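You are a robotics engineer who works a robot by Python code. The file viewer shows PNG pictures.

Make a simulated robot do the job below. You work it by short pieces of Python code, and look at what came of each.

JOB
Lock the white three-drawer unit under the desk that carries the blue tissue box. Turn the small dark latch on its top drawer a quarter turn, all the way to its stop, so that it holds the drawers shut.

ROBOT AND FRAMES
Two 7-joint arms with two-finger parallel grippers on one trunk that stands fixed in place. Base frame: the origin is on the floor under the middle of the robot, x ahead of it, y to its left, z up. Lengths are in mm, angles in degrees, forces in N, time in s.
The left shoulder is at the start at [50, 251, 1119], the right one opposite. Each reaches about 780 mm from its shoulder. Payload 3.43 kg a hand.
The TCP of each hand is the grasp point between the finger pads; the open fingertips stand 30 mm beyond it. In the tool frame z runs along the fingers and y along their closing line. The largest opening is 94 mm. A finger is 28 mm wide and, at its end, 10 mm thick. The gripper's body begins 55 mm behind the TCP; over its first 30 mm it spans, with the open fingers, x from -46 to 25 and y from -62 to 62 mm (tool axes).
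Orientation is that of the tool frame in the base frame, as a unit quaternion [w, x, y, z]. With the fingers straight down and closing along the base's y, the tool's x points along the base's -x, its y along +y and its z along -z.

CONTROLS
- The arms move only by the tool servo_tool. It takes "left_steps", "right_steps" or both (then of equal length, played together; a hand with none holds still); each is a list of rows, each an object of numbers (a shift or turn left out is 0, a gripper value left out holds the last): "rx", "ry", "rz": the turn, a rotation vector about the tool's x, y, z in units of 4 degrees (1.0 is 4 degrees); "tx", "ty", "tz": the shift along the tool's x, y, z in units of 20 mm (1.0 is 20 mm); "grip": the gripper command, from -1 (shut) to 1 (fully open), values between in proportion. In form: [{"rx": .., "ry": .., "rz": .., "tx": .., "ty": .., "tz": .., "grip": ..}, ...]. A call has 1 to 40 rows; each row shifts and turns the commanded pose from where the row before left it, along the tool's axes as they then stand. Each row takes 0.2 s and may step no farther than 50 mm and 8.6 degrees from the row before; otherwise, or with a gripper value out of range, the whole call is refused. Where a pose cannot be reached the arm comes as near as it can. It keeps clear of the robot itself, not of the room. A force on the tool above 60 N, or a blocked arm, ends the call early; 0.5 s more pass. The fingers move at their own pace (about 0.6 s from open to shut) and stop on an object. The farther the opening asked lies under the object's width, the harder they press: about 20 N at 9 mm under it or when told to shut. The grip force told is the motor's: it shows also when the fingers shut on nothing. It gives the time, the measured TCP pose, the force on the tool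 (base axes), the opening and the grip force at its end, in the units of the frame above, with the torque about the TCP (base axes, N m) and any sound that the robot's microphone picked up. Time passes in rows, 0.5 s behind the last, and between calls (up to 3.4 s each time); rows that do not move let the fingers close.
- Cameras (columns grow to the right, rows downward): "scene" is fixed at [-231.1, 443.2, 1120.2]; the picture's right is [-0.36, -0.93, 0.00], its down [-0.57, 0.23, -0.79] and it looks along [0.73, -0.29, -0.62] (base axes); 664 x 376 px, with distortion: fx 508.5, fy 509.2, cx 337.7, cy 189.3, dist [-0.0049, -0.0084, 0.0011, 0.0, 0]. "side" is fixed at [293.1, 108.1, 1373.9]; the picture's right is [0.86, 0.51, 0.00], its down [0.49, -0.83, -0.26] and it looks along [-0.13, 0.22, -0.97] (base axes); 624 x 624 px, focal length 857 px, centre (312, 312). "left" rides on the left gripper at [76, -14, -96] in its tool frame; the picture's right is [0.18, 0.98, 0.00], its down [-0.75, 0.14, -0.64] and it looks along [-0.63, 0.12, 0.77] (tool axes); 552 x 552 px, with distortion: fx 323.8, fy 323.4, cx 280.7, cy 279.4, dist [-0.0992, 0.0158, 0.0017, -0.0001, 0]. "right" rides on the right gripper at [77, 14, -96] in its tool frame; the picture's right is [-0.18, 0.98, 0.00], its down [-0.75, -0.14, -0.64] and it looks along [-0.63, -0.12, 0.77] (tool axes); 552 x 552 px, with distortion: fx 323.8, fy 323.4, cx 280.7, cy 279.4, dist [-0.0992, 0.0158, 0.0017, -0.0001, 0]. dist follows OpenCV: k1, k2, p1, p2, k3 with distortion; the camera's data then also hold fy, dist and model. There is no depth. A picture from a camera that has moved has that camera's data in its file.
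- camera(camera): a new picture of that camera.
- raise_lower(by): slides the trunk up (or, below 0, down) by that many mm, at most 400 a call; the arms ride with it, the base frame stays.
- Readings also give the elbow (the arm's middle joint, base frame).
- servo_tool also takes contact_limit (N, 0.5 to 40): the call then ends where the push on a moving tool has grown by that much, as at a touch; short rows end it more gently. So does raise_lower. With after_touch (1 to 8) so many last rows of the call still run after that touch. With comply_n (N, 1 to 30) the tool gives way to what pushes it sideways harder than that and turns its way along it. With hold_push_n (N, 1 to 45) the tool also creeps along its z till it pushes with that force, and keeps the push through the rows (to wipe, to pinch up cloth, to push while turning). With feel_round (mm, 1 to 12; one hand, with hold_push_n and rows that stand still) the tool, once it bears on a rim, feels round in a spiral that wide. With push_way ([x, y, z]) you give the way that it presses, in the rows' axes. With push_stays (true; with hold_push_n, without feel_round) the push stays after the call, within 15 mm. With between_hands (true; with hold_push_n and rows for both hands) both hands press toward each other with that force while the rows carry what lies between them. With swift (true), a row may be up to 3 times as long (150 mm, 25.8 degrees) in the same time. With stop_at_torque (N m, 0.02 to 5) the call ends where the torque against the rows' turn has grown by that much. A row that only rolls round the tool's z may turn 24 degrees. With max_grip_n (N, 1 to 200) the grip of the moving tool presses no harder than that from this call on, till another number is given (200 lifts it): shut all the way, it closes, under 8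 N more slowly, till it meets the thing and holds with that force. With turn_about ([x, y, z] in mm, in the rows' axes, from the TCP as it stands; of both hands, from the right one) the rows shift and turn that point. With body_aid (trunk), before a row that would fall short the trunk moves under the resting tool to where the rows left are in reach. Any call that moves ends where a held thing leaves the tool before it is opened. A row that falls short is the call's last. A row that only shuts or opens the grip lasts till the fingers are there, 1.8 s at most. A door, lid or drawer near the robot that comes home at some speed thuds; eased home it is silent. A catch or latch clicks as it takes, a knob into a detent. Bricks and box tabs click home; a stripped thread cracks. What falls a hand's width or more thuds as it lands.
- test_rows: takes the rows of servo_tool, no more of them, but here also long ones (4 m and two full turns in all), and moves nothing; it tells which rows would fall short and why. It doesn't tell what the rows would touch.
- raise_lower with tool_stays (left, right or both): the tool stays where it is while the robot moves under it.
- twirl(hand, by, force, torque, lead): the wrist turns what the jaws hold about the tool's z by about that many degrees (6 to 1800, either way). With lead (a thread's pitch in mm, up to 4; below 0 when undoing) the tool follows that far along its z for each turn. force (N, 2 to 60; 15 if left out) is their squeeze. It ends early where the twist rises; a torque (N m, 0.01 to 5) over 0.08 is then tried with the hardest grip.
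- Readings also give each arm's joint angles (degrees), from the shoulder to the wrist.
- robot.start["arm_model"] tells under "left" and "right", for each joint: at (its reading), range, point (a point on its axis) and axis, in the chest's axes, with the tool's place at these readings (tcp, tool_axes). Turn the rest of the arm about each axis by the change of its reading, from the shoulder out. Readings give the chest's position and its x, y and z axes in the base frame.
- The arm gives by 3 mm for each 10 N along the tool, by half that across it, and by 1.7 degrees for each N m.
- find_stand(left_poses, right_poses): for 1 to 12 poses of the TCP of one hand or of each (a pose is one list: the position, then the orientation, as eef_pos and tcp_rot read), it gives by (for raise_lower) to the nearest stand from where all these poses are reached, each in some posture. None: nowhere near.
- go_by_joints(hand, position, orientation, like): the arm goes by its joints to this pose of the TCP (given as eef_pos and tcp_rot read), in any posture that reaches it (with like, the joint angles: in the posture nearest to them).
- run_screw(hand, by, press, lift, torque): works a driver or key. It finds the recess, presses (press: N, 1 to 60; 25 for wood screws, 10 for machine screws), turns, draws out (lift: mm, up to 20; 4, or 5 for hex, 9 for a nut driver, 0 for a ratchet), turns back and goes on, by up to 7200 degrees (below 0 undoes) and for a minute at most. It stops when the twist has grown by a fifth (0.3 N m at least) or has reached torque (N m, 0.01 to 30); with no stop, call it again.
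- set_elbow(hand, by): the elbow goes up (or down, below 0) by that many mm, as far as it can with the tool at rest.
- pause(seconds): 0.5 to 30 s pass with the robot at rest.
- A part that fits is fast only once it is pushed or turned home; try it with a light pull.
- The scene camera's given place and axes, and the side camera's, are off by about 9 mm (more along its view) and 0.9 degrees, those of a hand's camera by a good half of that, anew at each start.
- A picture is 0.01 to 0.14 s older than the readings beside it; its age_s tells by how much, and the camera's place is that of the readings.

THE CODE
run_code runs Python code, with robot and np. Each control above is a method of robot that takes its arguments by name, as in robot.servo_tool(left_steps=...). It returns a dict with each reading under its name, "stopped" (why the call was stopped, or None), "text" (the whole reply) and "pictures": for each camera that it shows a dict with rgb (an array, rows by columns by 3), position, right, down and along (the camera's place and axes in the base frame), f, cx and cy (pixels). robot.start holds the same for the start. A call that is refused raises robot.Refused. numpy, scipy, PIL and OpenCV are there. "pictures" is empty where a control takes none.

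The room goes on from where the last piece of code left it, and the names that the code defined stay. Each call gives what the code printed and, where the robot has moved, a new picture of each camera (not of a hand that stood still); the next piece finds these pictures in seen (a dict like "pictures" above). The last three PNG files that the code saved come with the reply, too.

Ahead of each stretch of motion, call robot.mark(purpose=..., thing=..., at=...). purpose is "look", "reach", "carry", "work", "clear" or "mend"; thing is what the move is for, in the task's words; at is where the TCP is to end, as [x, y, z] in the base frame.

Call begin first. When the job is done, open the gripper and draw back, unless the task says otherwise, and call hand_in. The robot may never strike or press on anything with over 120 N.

Request:
begin()

```text
The code runs in /workdir/runs/start0.
clock: 0.0
left_eef_pos: [290.8, 371.1, 702.5]
left_tcp_rot: [0.001, 0.0, 1.0, 0.0]
left_contact_force: [0.7, -0.4, 0.7]
left_moment: [0.01, -0.05, 0.02]
left_finger_gap: 94.1
left_gripper_force: 0.0
left_joint angles: [1.5, 68.4, -36.2, 114.2, 54.2, -70.7, 37.8]
left_elbow: [71.9, 522.3, 998.6]
right_eef_pos: [452.0, 1.7, 730.7]
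right_tcp_rot: [0.0, 0.001, 1.0, 0.0]
right_contact_force: [-0.3, -0.5, 0.6]
right_moment: [0.03, -0.03, -0.01]
right_finger_gap: 94.1
right_gripper_force: 0.1
right_joint angles: [74.6, 0.9, -108.2, 65.4, -97.1, 67.2, -111.5]
right_elbow: [333.4, -236.2, 1034.4]
trunk travel left (down, up): [-335.0, 97.0]
chest position: [-0.9, 1.0, 1119.4]
chest axes: [[1.0, -0.0004, 0.0], [0.0004, 1.0, 0.0], [0.0, 0.0, 1.0]]
at 0 s; pictures: scene, right, left, side
```

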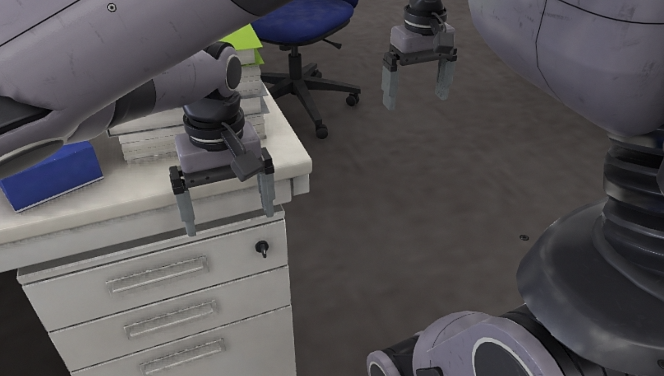

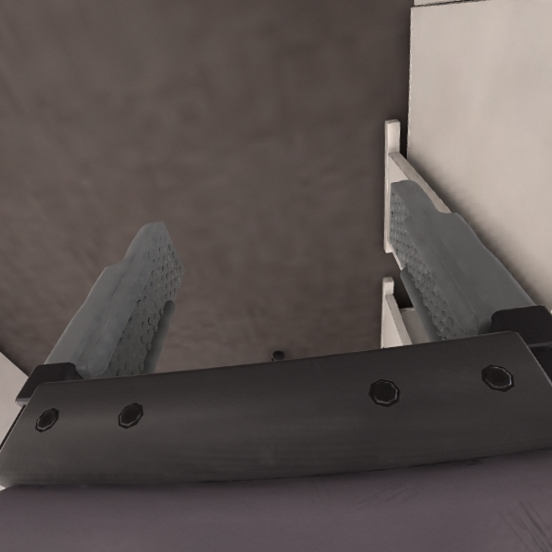

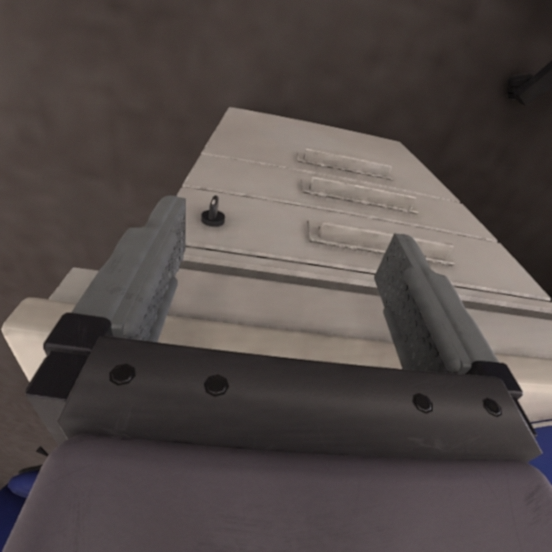

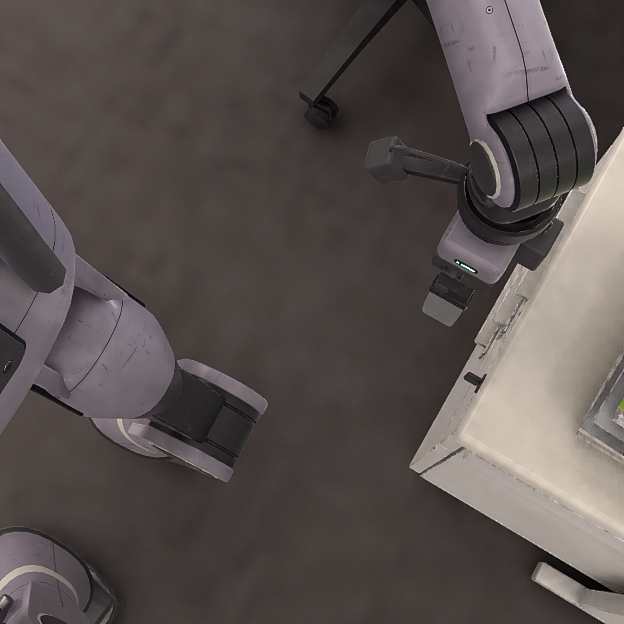

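```python
from PIL import Image
import cv2, json
S=robot.start
print(S.keys())
P=S['pictures']
for k,v in P.items():
    print(k,{a:b for a,b in v.items() if a!='rgb'})
def crop(img,c,r,s,name):
    x,y=c
    im=Image.fromarray(img).crop((x-r,y-r,x+r,y+r)).resize((2*r*s,2*r*s),Image.BICUBIC)
    im.save(name)
crop(P['scene']['rgb'],(262,248),30,14,'a.png')
crop(P['left']['rgb'],(213,212),30,14,'b.png')
crop(P['side']['rgb'],(475,380),30,14,'c.png')
print(S['arm_model'])
print(S['text'])
```

```text
dict_keys(['stopped', 'text', 'clock', 'left_eef_pos', 'left_tcp_rot', 'left_contact_force', 'left_moment', 'left_finger_gap', 'left_gripper_force', 'left_joint angles', 'left_elbow', 'right_eef_pos', 'right_tcp_rot', 'right_contact_force', 'right_moment', 'right_finger_gap', 'right_gripper_force', 'right_joint angles', 'right_elbow', 'trunk travel left (down, up)', 'chest position', 'chest axes', 'pictures', 'arm_model'])
scene {'position': array([-231.1,  443.2, 1120.2]), 'right': array([-0.3647, -0.9311,  0.    ]), 'down': array([-0.575 ,  0.2252, -0.7866]), 'along': array([ 0.7324, -0.2869, -0.6175]), 'f': 508.5, 'cx': 337.7, 'cy': 189.3, 'fy': 509.2, 'dist': array([-0.0049, -0.0084,  0.0011,  0.    ,  0.    ]), 'model': 'radial', 'age_s': 0.093}
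right {'position': array([374.8,  16. , 826.6]), 'right': array([1.845e-01, 9.829e-01, 2.000e-04]), 'down': array([ 0.7528, -0.1414,  0.643 ]), 'along': array([ 0.632 , -0.1185, -0.766 ]), 'f': 323.8, 'cx': 280.7, 'cy': 279.4, 'fy': 323.4, 'dist': array([-0.0992,  0.0158,  0.0017, -0.0001,  0.    ]), 'model': 'radial', 'age_s': 0.123}
left {'position': array([215.2, 357.9, 800. ]), 'right': array([-1.829e-01,  9.832e-01, -7.000e-04]), 'down': array([0.7536, 0.1407, 0.6421]), 'along': array([ 0.6314,  0.1169, -0.7666]), 'f': 323.8, 'cx': 280.7, 'cy': 279.4, 'fy': 323.4, 'dist': array([-0.0992,  0.0158,  0.0017, -0.0001,  0.    ]), 'model': 'radial', 'age_s': 0.094}
side {'position': array([ 293.1,  108.1, 1373.9]), 'right': array([0.8594, 0.5113, 0.    ]), 'down': array([ 0.4942, -0.8306, -0.2566]), 'along': array([-0.1312,  0.2205, -0.9665]), 'f': 857.2, 'cx': 312.0, 'cy': 312.0, 'age_s': 0.096}
{'left': {'at': [1.54, 68.41, -36.21, 114.2, 54.22, -70.72, 37.85], 'range': [[-66.0, 170.0], [-23.0, 147.0], [-147.0, 147.0], [2.0, 144.0], [-164.0, 164.0], [-115.0, 115.0], [-172.0, 172.0]], 'point': [[50.0, 186.7, 0.0], [50.0, 251.1, 0.0], [50.9, 334.2, -32.8], [69.4, 523.5, -120.0], [145.0, 485.3, -161.5], [290.9, 371.8, -226.2], [290.9, 371.8, -281.2]], 'axis': [[0.0, -1.0, 0.0], [0.9996, 0.0, 0.0269], [-0.0099, -0.9298, 0.3679], [-0.5704, -0.2969, -0.7658], [-0.7451, 0.5794, 0.3303], [-0.6139, -0.7894, -0.0002], [0.0, -0.0002, 1.0]], 'slides': [False, False, False, False, False, False, False], 'tcp': [290.9, 371.8, -416.2], 'tool_axes': [[-1.0, 0.0004, 0.0], [0.0004, 1.0, 0.0002], [0.0, 0.0002, -1.0]]}, 'right': {'at': [74.61, 0.88, -108.16, 65.4, -97.14, 67.21, -111.52], 'range': [[-66.0, 170.0], [-23.0, 147.0], [-147.0, 147.0], [2.0, 144.0], [-164.0, 164.0], [-115.0, 115.0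], [-172.0, 172.0]], 'point': [[50.0, -186.7, 0.0], [50.0, -251.1, 0.0], [136.1, -252.5, -23.7], [335.5, -236.7, -85.0], [384.9, -165.9, -123.0], [451.2, 2.0, -198.9], [451.2, 2.1, -253.9]], 'axis': [[0.0, -1.0, 0.0], [-0.2653, 0.0, -0.9642], [0.964, -0.0154, -0.2653], [0.2567, 0.3117, 0.9148], [0.3389, 0.8574, -0.3872], [-0.93, 0.3675, 0.0], [0.0001, 0.0001, -1.0]], 'slides': [False, False, False, False, False, False, False], 'tcp': [451.2, 2.1, -388.9], 'tool_axes': [[-1.0, 0.0008, -0.0001], [0.0008, 1.0, 0.0001], [0.0001, 0.0001, -1.0]]}}
clock: 0.0
left_eef_pos: [290.8, 371.1, 702.5]
left_tcp_rot: [0.001, 0.0, 1.0, 0.0]
left_contact_force: [0.7, -0.4, 0.7]
left_moment: [0.01, -0.05, 0.02]
left_finger_gap: 94.1
left_gripper_force: 0.0
left_joint angles: [1.5, 68.4, -36.2, 114.2, 54.2, -70.7, 37.8]
left_elbow: [71.9, 522.3, 998.6]
right_eef_pos: [452.0, 1.7, 730.7]
right_tcp_rot: [0.0, 0.001, 1.0, 0.0]
right_contact_force: [-0.3, -0.5, 0.6]
right_moment: [0.03, -0.03, -0.01]
right_finger_gap: 94.1
right_gripper_force: 0.1
right_joint angles: [74.6, 0.9, -108.2, 65.4, -97.1, 67.2, -111.5]
right_elbow: [333.4, -236.2, 1034.4]
trunk travel left (down, up): [-335.0, 97.0]
chest position: [-0.9, 1.0, 1119.4]
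chest axes: [[1.0, -0.0004, 0.0], [0.0004, 1.0, 0.0], [0.0, 0.0, 1.0]]
at 0 s; pictures: a.png, b.png, c.png
```

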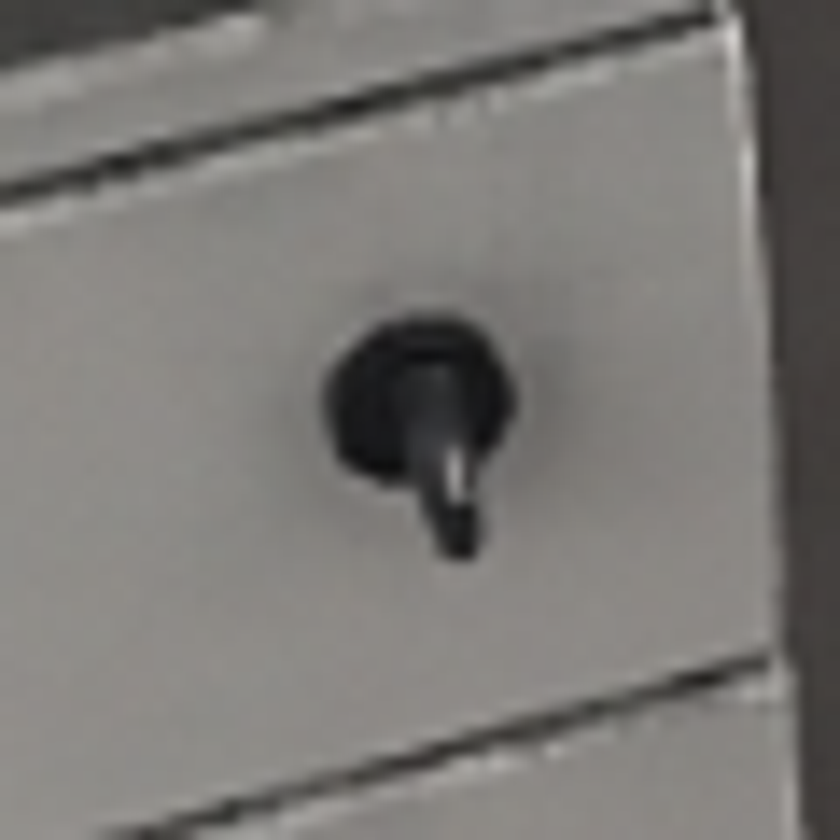

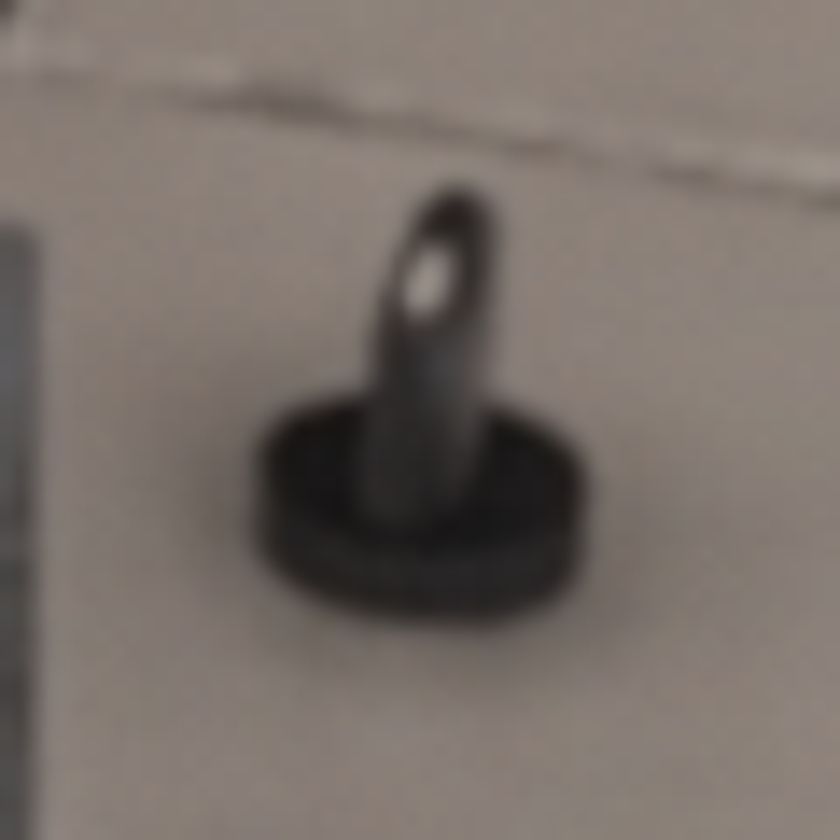

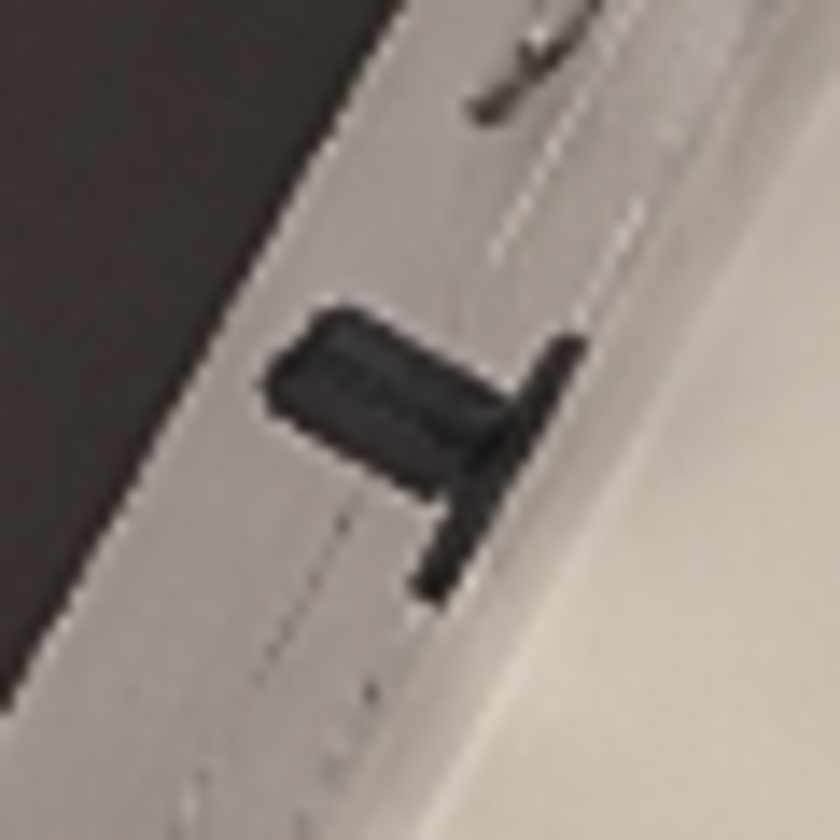

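```python
from scipy.spatial.transform import Rotation as Rot
def K(c): return np.array([[c['f'],0,c['cx']],[0,c.get('fy',c['f']),c['cy']],[0,0,1.]])
def ray(c,u,v):
    d=np.array(c.get('dist',np.zeros(5)),float)
    p=cv2.undistortPoints(np.array([[[u,v]]],float),K(c),d)[0,0]
    r=p[0]*np.array(c['right'])+p[1]*np.array(c['down'])+np.array(c['along'])
    return np.array(c['position'],float),r/np.linalg.norm(r)
def proj(c,X):
    X=np.atleast_2d(X).astype(float)-c['position']
    Y=np.stack([X@c['right'],X@c['down'],X@c['along']],1)
    return cv2.projectPoints(Y,np.zeros(3),np.zeros(3),K(c),np.array(c.get('dist',np.zeros(5)),float))[0][:,0]
def tri(rs):
    A=np.zeros((3,3));b=np.zeros(3)
    for o,d in rs:
        M=np.eye(3)-np.outer(d,d);A+=M;b+=M@o
    X=np.linalg.solve(A,b)
    return X,[round(float(np.linalg.norm(np.cross(X-o,d))),1) for o,d in rs]
def px(c,r,s,p): return (c[0]-r+p[0]/s-0.5,c[1]-r+p[1]/s-0.5)
a=lambda p:ray(P['scene'],*px((262,248),30,14,p))
b=lambda p:ray(P['left'],*px((213,212),30,14,p))
c=lambda p:ray(P['side'],*px((475,380),30,14,p))
print('base',tri([a((420,410)),b((420,480)),c((490,465))]))
print('base',tri([a((420,410)),b((420,480))]))
print('base',tri([c((490,465)),b((420,480))]))
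print('tip',tri([a((455,490)),b((440,270)),c((300,350))]))
for k in ['scene','left','side']:
    im=Image.fromarray(P[k]['rgb']); im.resize((im.width*2,im.height*2),Image.BICUBIC).save(k+'.png')
```

```text
base (array([363.8034082 , 329.15312772, 537.00986969]), [13.4, 7.4, 8.8])
base (array([373.39025109, 331.29900843, 528.99253913]), [9.7, 9.7])
base (array([359.9470159 , 321.59928184, 547.33440257]), [3.2, 3.2])
tip (array([348.35763262, 329.28547961, 537.94921378]), [13.1, 6.9, 8.8])
at 0 s; pictures: scene.png, left.png, side.png
```

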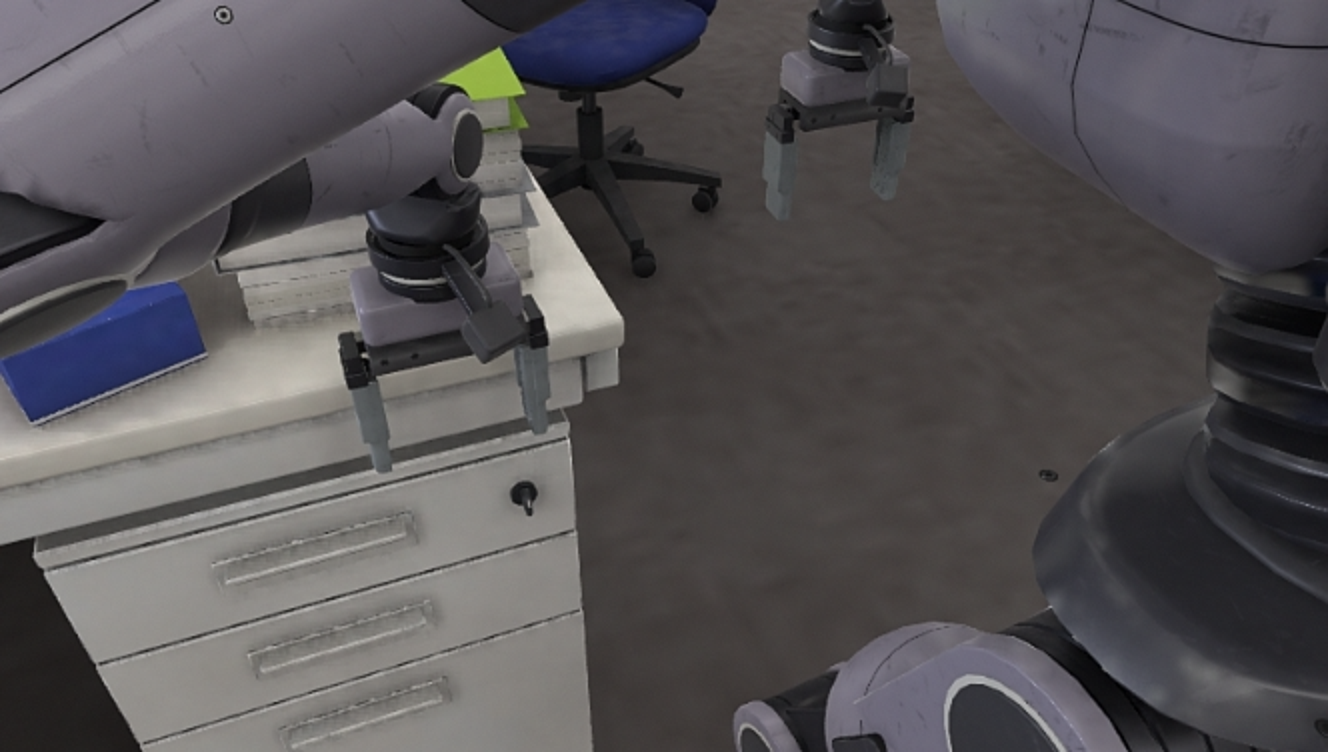

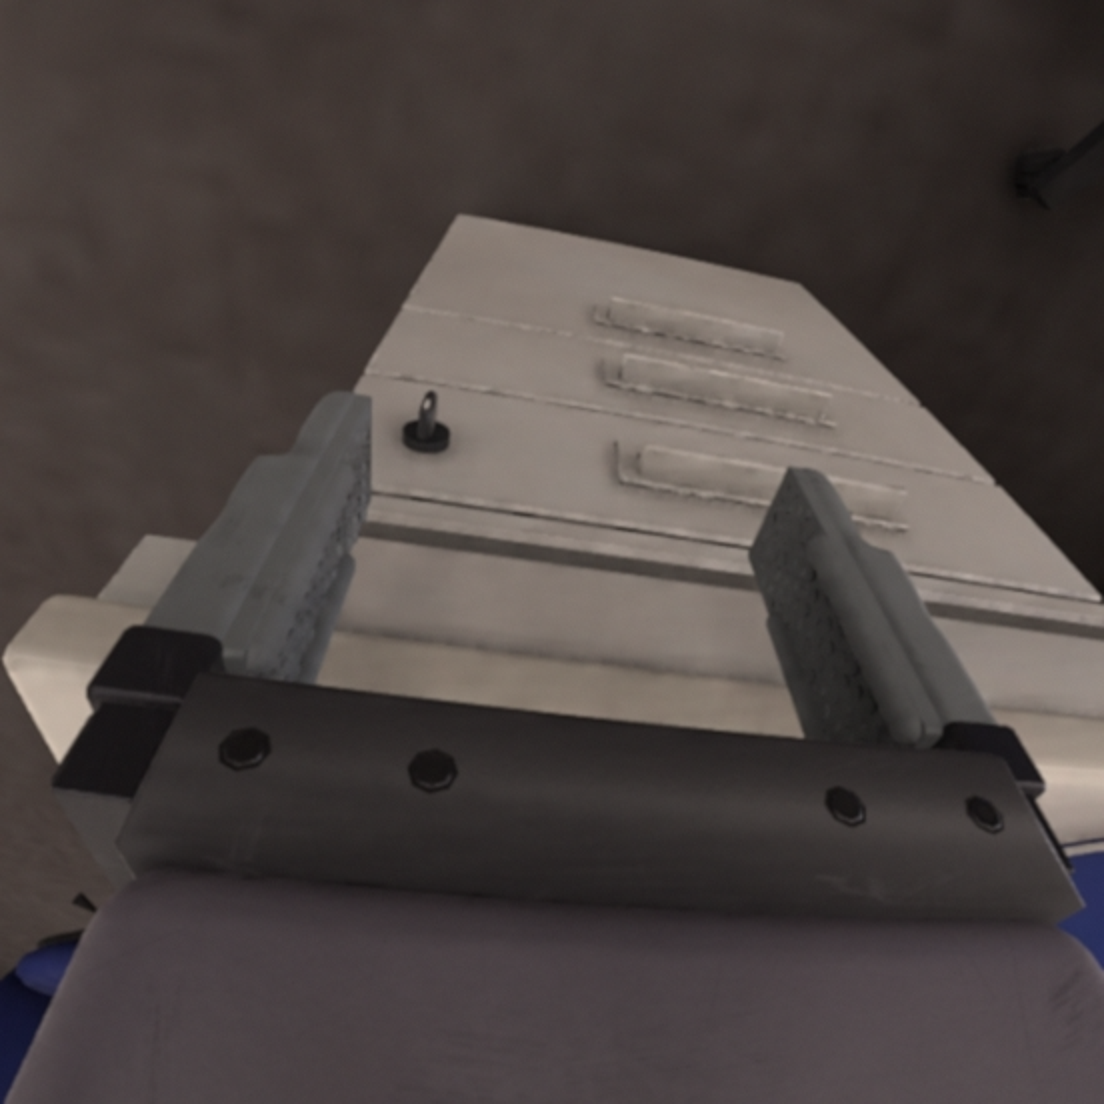

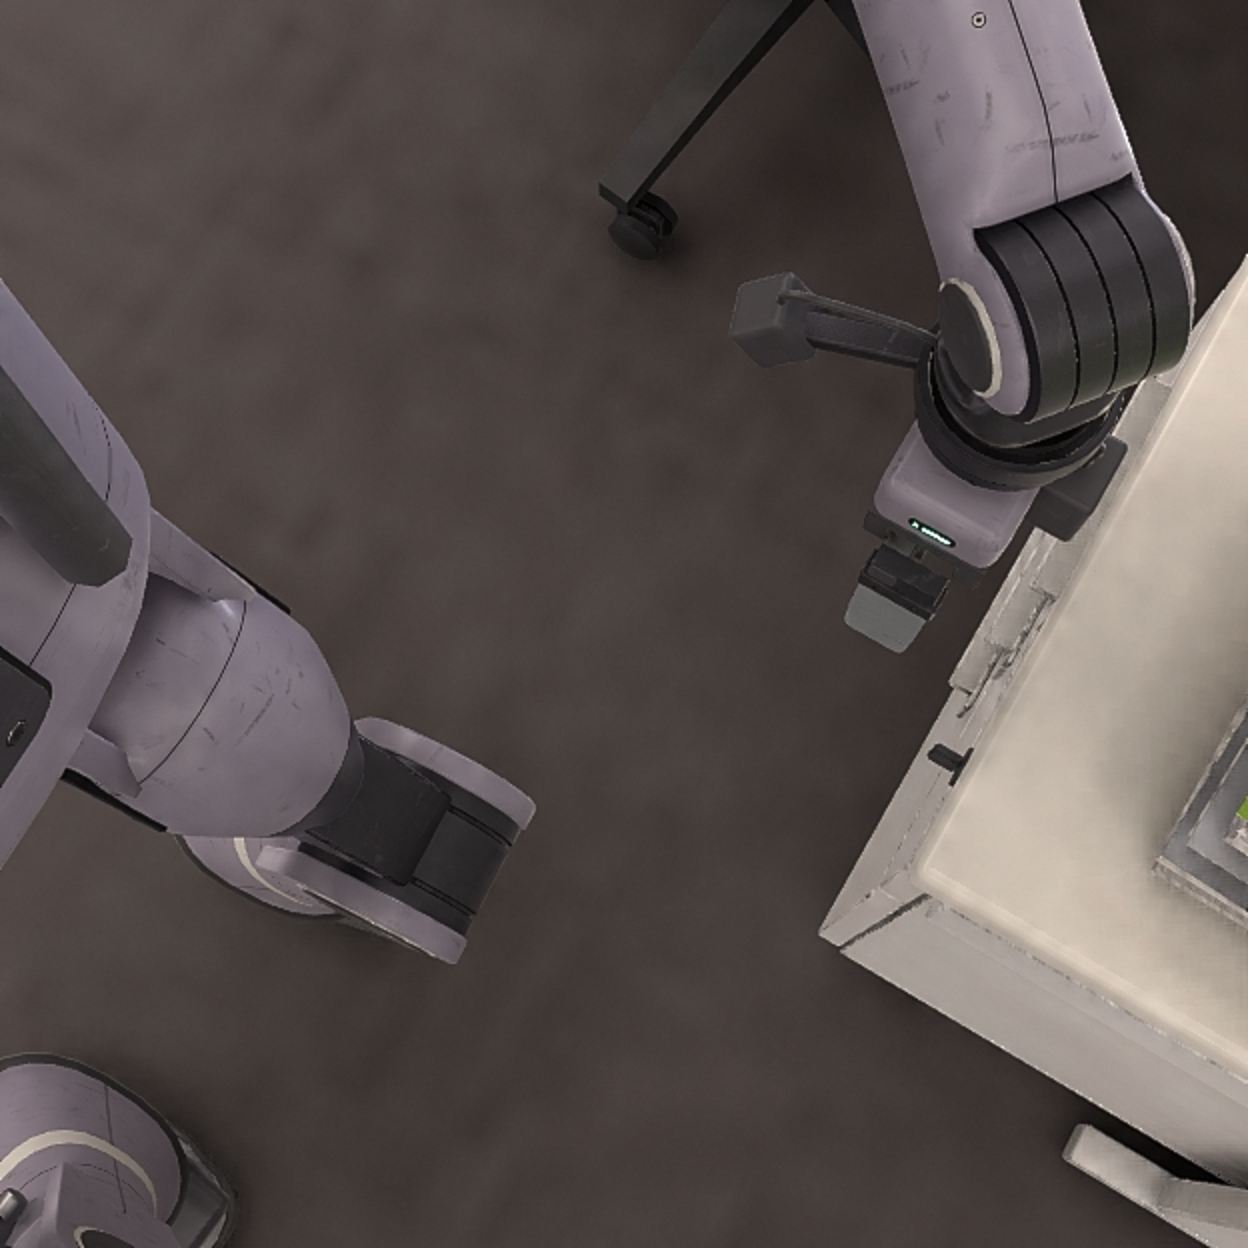

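```python
h=lambda p:(p[0]/2-0.25,p[1]/2-0.25)
def hdir(cam,p,q):
    _,d1=ray(cam,*p);_,d2=ray(cam,*q)
    n=np.cross(d1,d2);t=np.cross(n,[0,0,1]);t/=np.linalg.norm(t)
    if t[1]<0:t=-t
    return np.degrees(np.arctan2(-t[0],t[1]))
print('scene',hdir(P['scene'],h((46,571)),h((568,436))),hdir(P['scene'],h((98,664)),h((575,531))))
print('left',hdir(P['left'],h((372,492)),h((1100,599))),hdir(P['left'],h((366,373)),h((996,484))),hdir(P['left'],h((459,214)),h((800,282))))
print('side',hdir(P['side'],h((820,934)),h((930,728))),hdir(P['side'],h((918,872)),h((1120,480))))
for k in ['scene','side','left']:
    print(k,[ (2*proj(P[k],np.array(S[hh+'_eef_pos'])+[0,s*52,-30])).round() for hh in ['left','right'] for s in (1,-1)])
from scipy.optimize import least_squares
obs=[ # name, cam, px
('base','scene',px((262,248),30,14,(420,410))),('base','left',px((213,212),30,14,(420,480))),('base','side',px((475,380),30,14,(490,465))),
('tip','scene',px((262,248),30,14,(455,490))),('tip','left',px((213,212),30,14,(440,270))),('tip','side',px((475,380),30,14,(300,350))),
('tl','scene',h((46,571))),('tl','left',h((1101,599))),
('ml','scene',h((98,664))),('ml','left',h((996,484))),
('mr','scene',h((575,531))),('mr','left',h((365,373))),
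('ll','scene',h((142,743))),('ll','left',h((920,406))),
('lr','scene',h((581,610))),('lr','left',h((405,306))),
('br','side',h((820,934))),('br','left',h((459,214))),
]
fixed=[('scene',np.array(S['left_eef_pos'])+[0,52,-30],h((382,468))),('scene',np.array(S['left_eef_pos'])+[0,-52,-30],h((538,429))),
('scene',np.array(S['right_eef_pos'])+[0,52,-30],h((780,215))),('scene',np.array(S['right_eef_pos'])+[0,-52,-30],h((883,195)))]
names=sorted(set(o[0] for o in obs))
X0={n:tri([ray(P[o[1]],*o[2]) for o in obs if o[0]==n])[0] for n in names}
cams=['scene','side','left']
def adj(c,v):
    c=dict(c);R=Rot.from_rotvec(np.radians(v[3:])).as_matrix()
    c['position']=c['position']+v[:3]
    for k in('right','down','along'):c[k]=R@c[k]
    return c
def res(v):
    C={k:adj(P[k],v[6*i:6*i+6]) for i,k in enumerate(cams)}
    X={n:v[18+3*i:21+3*i] for i,n in enumerate(names)}
    r=[]
    for n,k,p in obs:r+=list((proj(C[k],X[n])[0]-p)/0.8)
    for k,x,p in fixed:r+=list((proj(C[k],x)[0]-p)/1.5)
    r+=list(v[:18]/np.array(([5.5]*3+[.55]*3)*2+[3]*3+[.3]*3))
    r+=[(X['ml'][2]-X['mr'][2]),(X['ll'][2]-X['lr'][2])]
    r+=list((X['ml']-X['tl'])[:2]/1.5)+list((X['ml']-X['ll'])[:2]/1.5)+list((X['mr']-X['lr'])[:2]/1.5)+list((X['mr']-X['br'])[:2]/1.5)
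    return r
v0=np.r_[np.zeros(18),np.concatenate([X0[n] for n in names])]
sol=least_squares(res,v0)
print(sol.cost,sol.x[:18].reshape(3,6).round(2))
for i,n in enumerate(names):print(n,sol.x[18+3*i:21+3*i].round(1))
```

```text
scene 0.5361532515366141 -0.0666835304974981
left 0.5356863220091634 0.18670195506148865 0.2955006014654778
side 1.0640704519608066 1.4559870759210456
scene [array([[413., 452.]]), array([[566., 414.]]), array([[808., 203.]]), array([[913., 182.]])]
side [array([[989., 434.]]), array([[875., 632.]]), array([[ 926., 1447.]]), array([[ 784., 1727.]])]
left [array([[772., 493.]]), array([[327., 422.]]), array([[-427.,  770.]]), array([[-1071.,   776.]])]
7.168094284891975 [[-0.78 -7.32  4.45 -0.68 -0.12 -0.84]
 [ 1.13 -1.87 -1.25  0.2  -0.23 -0.05]
 [-0.34 -3.35  1.24  0.07  0.1  -0.28]]
base [362.6 320.1 546.1]
br [371.2 276.1  76.7]
ll [373.1 655.  372.1]
lr [370.9 277.2 372.1]
ml [372.1 655.5 478.8]
mr [371.2 276.9 478.7]
tip [347.3 320.4 546.9]
tl [371.3 655.9 583.6]
at 0 s; pictures: none, as the robot has not moved
```

```python
def q2R(q): return Rot.from_quat([q[1],q[2],q[3],q[0]])
def R2q(R):
    q=R.as_quat();return [float(q[3]),float(q[0]),float(q[1]),float(q[2])]
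def rows_from(p0,R0,poses,grips=None):
    rows=[];p=np.array(p0,float);R=R0
    for i,(p1,R1) in enumerate(poses):
        t=R.inv().apply(np.array(p1)-p)/20
        r=np.degrees((R.inv()*R1).as_rotvec())/4
        d=dict(tx=float(t[0]),ty=float(t[1]),tz=float(t[2]),rx=float(r[0]),ry=float(r[1]),rz=float(r[2]))
        if grips is not None and grips[i] is not None:d['grip']=float(grips[i])
        rows.append(d);p=np.array(p1,float);R=R1
    return rows
def interp(p0,R0,p1,R1,n,ease=True):
    out=[];rv=(R0.inv()*R1).as_rotvec()
    for i in range(1,n+1):
        s=i/n
        if ease:s=0.5*s+0.5*(3*s*s-2*s**3)
        out.append((np.array(p0)*(1-s)+np.array(p1)*s,R0*Rot.from_rotvec(rv*s)))
    return out
Rg=Rot.from_matrix(np.array([[0,0,-1],[0,1,0],[1,0,0]],float).T)
print(R2q(Rg))
p0=np.array(S['left_eef_pos']);R0=q2R(S['left_tcp_rot'])
pre=np.array([280,320,546.]);g=np.array([330,320,546.])
for sg in (1,-1):
    ps=interp(p0,R0,pre,Rg,14)+interp(pre,Rg,g,Rg,3)+interp(g,Rg,g,Rg*Rot.from_euler('z',sg*95,degrees=True),12,False)
    r=robot.test_rows(left_steps=rows_from(p0,R0,ps));print(sg,r['text'])
print(robot.find_stand(left_poses=[list(map(float,pre))+R2q(Rg)]+[list(map(float,g))+R2q(Rg*Rot.from_euler('z',a_,degrees=True)) for a_ in (0,95,-95)]))
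M=S['arm_model']['left']
def fk(q):
    R=Rot.identity();t=np.zeros(3);pts=[]
    for i in range(7):
        p=np.array(M['point'][i]);ax=np.array(M['axis'][i])
        pts.append(R.apply(p)+t)
        Ri=Rot.from_rotvec(ax/np.linalg.norm(ax)*np.radians(q[i]-M['at'][i]))
        t=R.apply(p-Ri.apply(p))+t;R=R*Ri
    return R.apply(M['tcp'])+t,R*Rot.from_matrix(np.array(M['tool_axes']).T),pts
lo,hi=np.array(M['range']).T
def ik(p,R,q0):
    def f(q):
        a_,b_,_=fk(q);return np.r_[a_-p,np.degrees((b_.inv()*R).as_rotvec())*3,(q-q0)*0.03]
    s=least_squares(f,np.clip(q0,lo+.01,hi-.01),bounds=(lo,hi));return s.x,np.linalg.norm(s.fun[:6])
for dz in (0,-100,-156,-220):
    ch=np.array([0,0,1119.4]);q=np.array(M['at'])
    for p,R in interp(p0,R0,pre-[0,0,dz],Rg,14)+interp(pre-[0,0,dz],Rg,g-[0,0,dz],Rg,3):
        q,e=ik(p-ch,R,q)
    print(dz,q.round(),round(e,1),(fk(q)[2][3]+ch+[0,0,dz]).round())
```

```text
[0.7071067811865475, 0.0, 0.7071067811865475, 0.0]
1 every row is in reach
-1 every row is in reach
{'stopped': None, 'text': 'by: -200.0', 'by': -200.0, 'pictures': {}}
0 [  1.   3.  28.  18. -29.  73.  12.] 0.0 [ 72. 274. 823.]
-100 [-22. -10.  27.  76. -41.  47.  33.] 0.0 [-45. 211. 739.]
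-156 [ -27.   38.  -29.   93. -116.  -49.  147.] 0.0 [-44. 427. 741.]
-220 [ -32.   48.  -28.  109. -101.  -49.  134.] 0.0 [-44. 465. 714.]
at 0 s; pictures: scene, side
```

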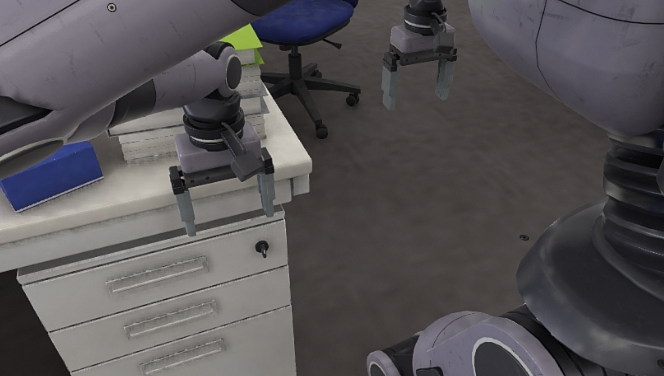

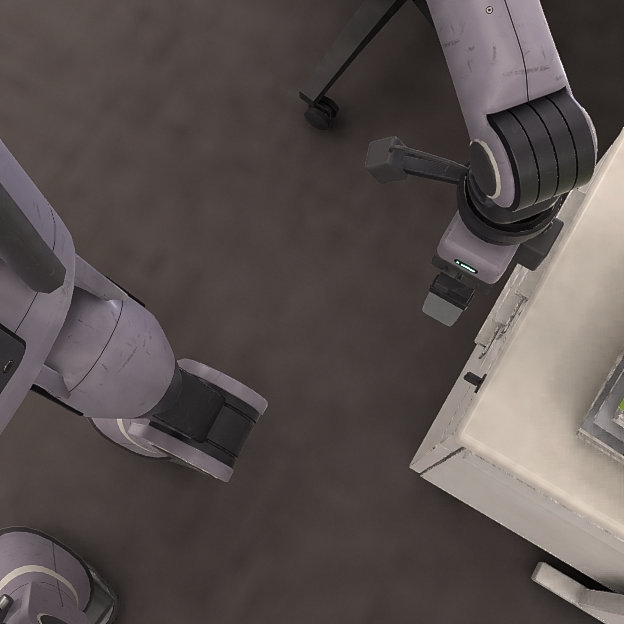

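```python
for dz in (0,-50,-100,-156,-200):
  for sg in (1,-1):
    o=np.array([0,0,-dz])
    ps=interp(p0,R0,pre+o,Rg,14)+interp(pre+o,Rg,g+o,Rg,3)+interp(g+o,Rg,g+o,Rg*Rot.from_euler('z',sg*100,degrees=True),12,False)
    r=robot.test_rows(left_steps=rows_from(p0,R0,ps));print(dz,sg,r['text'])
print({k:v for k,v in r.items() if k!='pictures'})
ch=np.array([0,0,1119.4]);q=np.array(M['at'])
for p,R in interp(p0,R0,pre,Rg,14)+interp(pre,Rg,g,Rg,3):
    q,e=ik(p-ch,R,q);print(q.round(),round(e,1),(fk(q)[2][3]+ch).round())
```

```text
0 1 every row is in reach
0 -1 every row is in reach
-50 1 every row is in reach
-50 -1 every row is in reach
-100 1 every row is in reach
-100 -1 every row is in reach
-156 1 every row is in reach
-156 -1 every row is in reach
-200 1 every row is in reach
-200 -1 every row is in reach
{'stopped': None, 'text': 'every row is in reach', 'every row is in reach': ''}
[ -1.  69. -36. 115.  50. -66.  41.] 0.0 [  63.  525. 1001.]
[ -5.  69. -36. 116.  43. -60.  44.] 0.0 [  55.  525. 1002.]
[-10.  69. -36. 117.  33. -53.  50.] 0.0 [ 45. 524. 999.]
[-16.  66. -34. 117.  21. -47.  56.] 0.0 [ 30. 519. 991.]
[-23.  62. -30. 115.   6. -42.  61.] 0.0 [  7. 508. 975.]
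[-30.  54. -25. 111. -10. -35.  66.] 0.0 [-24. 487. 952.]
[-35.  43. -18. 105. -26. -25.  68.] 0.0 [-61. 448. 925.]
[-38.  26.  -6.  98. -40. -10.  65.] 0.0 [-98. 379. 894.]
[-36.   8.   7.  90. -43.   9.  52.] 0.0 [-105.  297.  869.]
[-31.  -0.  16.  80. -40.  25.  40.] 0.0 [-87. 255. 854.]
[-26.  -4.  22.  69. -36.  39.  31.] 0.0 [-63. 240. 844.]
[-20.  -4.  25.  56. -33.  51.  24.] 0.0 [-37. 240. 834.]
[-15.  -2.  27.  43. -31.  63.  18.] 0.0 [ -8. 249. 827.]
[ -8.   1.  28.  27. -29.  74.  13.] 0.0 [ 27. 264. 822.]
[ -6.   1.  28.  25. -29.  73.  13.] 0.0 [ 38. 266. 822.]
[ -2.   2.  28.  22. -29.  73.  12.] 0.0 [ 56. 269. 822.]
[  1.   3.  28.  18. -29.  73.  12.] 0.0 [ 72. 274. 823.]
at 0 s; pictures: scene, side
```

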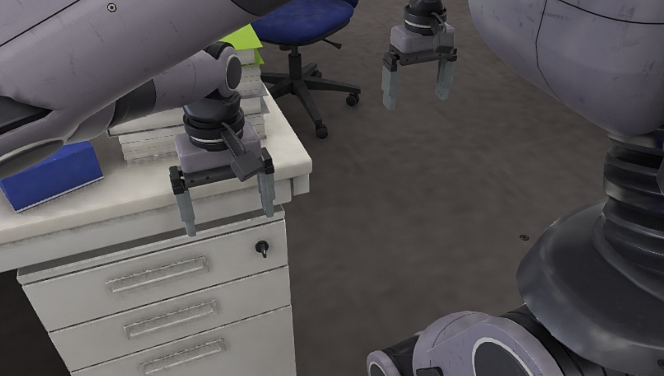

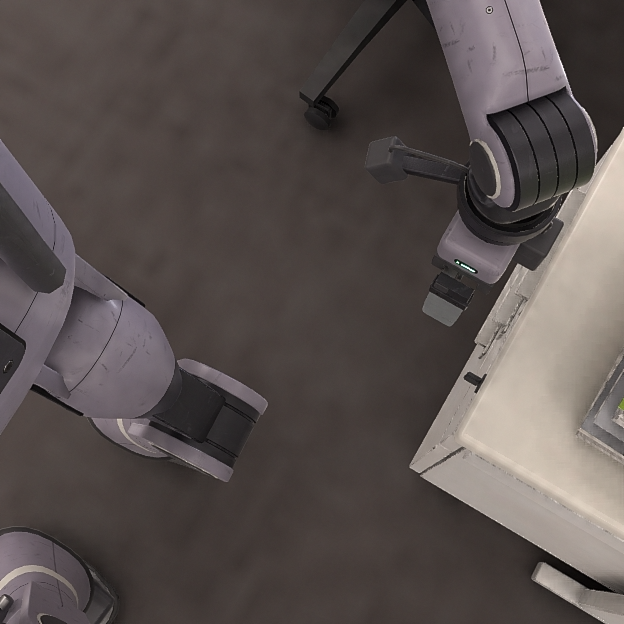

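```python
pre=np.array([292,320,546.])
ps=interp(p0,R0,pre,Rg,15)
# slight bow away from the desk edge
ps=[(p-[18*np.sin(np.pi*(i+1)/15),0,0],R) for i,(p,R) in enumerate(ps)]
gr=list(np.linspace(1,-0.3,13)[1:])+[-0.3]*3
rows=rows_from(p0,R0,ps,gr)
t=robot.test_rows(left_steps=rows);print(t['text'])
if 'every row' in t['text']:
    robot.mark(purpose='reach',thing='small dark latch on the top drawer',at=[292,320,546])
    r1=robot.servo_tool(left_steps=rows);print(r1['text'])
```

```text
every row is in reach
clock: 4.8
left_eef_pos: [292.1, 321.4, 547.1]
left_tcp_rot: [0.707, -0.001, 0.707, -0.001]
left_contact_force: [0.1, 0.3, 0.8]
left_moment: [-0.01, 0.0, -0.02]
left_finger_gap: 33.0
left_gripper_force: 0.1
left_joint angles: [-7.3, 1.6, 23.9, 27.6, -24.7, 72.1, 13.1]
left_elbow: [30.2, 266.8, 822.8]
right_eef_pos: [452.1, 1.6, 730.8]
right_tcp_rot: [0.0, 0.001, 1.0, 0.0]
right_contact_force: [-0.5, 0.5, 0.0]
right_moment: [0.01, -0.02, -0.05]
right_finger_gap: 94.1
right_gripper_force: 0.2
right_joint angles: [74.6, 0.9, -108.2, 65.5, -97.1, 67.2, -111.5]
right_elbow: [334.9, -238.8, 1033.3]
left joints allow a turn about the tool's z of: [190.0, -50.0]
trunk travel left (down, up): [-335.0, 97.0]
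chest position: [-1.0, 1.0, 1119.3]
chest axes: [[1.0, 0.0, 0.0001], [0.0, 1.0, 0.0], [-0.0001, 0.0, 1.0]]
at 5 s; pictures: scene, left, side
```

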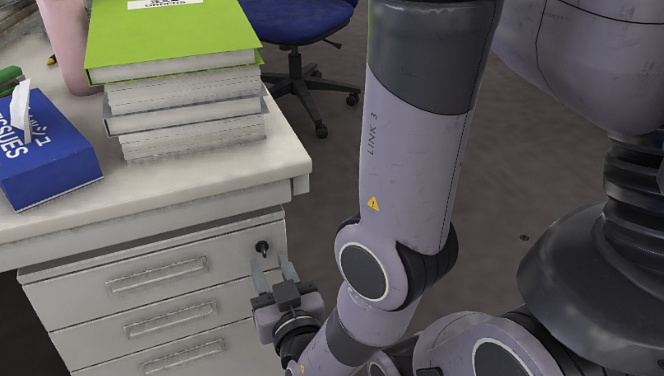

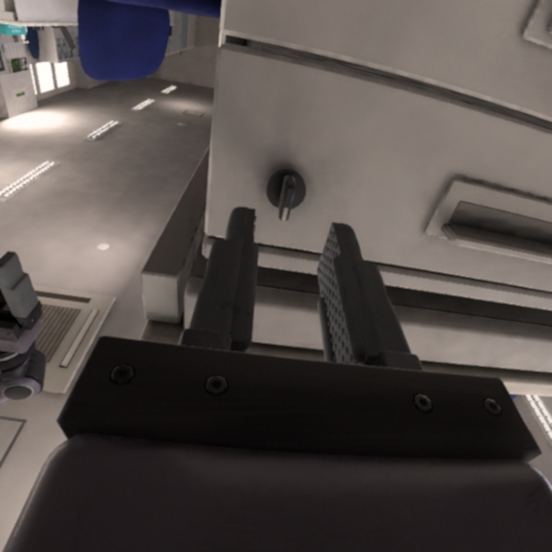

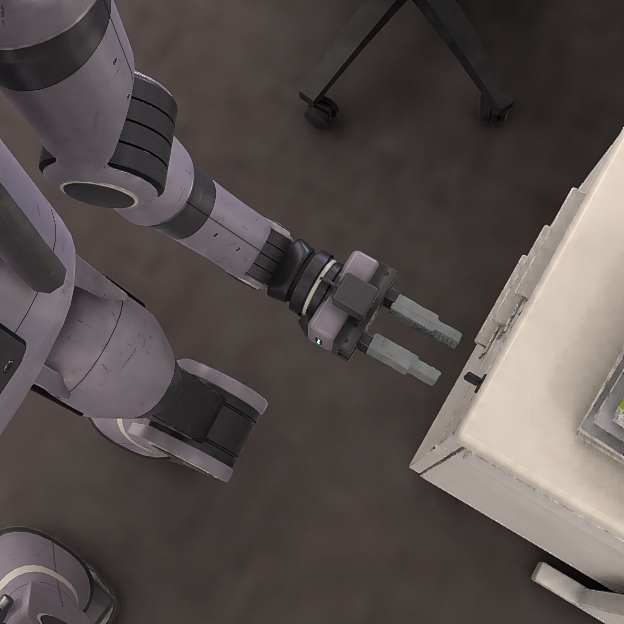

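```python
P1=dict(seen)
crop(P1['left']['rgb'],(290,225),75,7,'a.png')
crop(P1['side']['rgb'],(450,360),50,10,'b.png')
crop(P1['scene']['rgb'],(268,262),40,12,'c.png')
print({a:b for a,b in P1['left'].items() if a!='rgb'})
p1=np.array(r1['left_eef_pos']);R1=q2R(r1['left_tcp_rot'])
for sg in (1,-1):
    ps=interp(p1,R1,g,Rg,3)+interp(g,Rg,g,Rg*Rot.from_euler('z',sg*100,degrees=True),12,False)
    r=robot.test_rows(left_steps=rows_from(p1,R1,ps));print(sg,r['text'])
```

```text
{'position': array([195.9, 306.9, 471. ]), 'right': array([-0.0011,  0.9822, -0.1879]), 'down': array([-0.6418,  0.1435,  0.7534]), 'along': array([0.7669, 0.1214, 0.6302]), 'f': 323.8, 'cx': 280.7, 'cy': 279.4, 'fy': 323.4, 'dist': array([-0.0992,  0.0158,  0.0017, -0.0001,  0.    ]), 'model': 'radial', 'age_s': 0.1}
1 every row is in reach
-1 every row is in reach
at 5 s; pictures: scene, side, a.png, b.png, c.png
```

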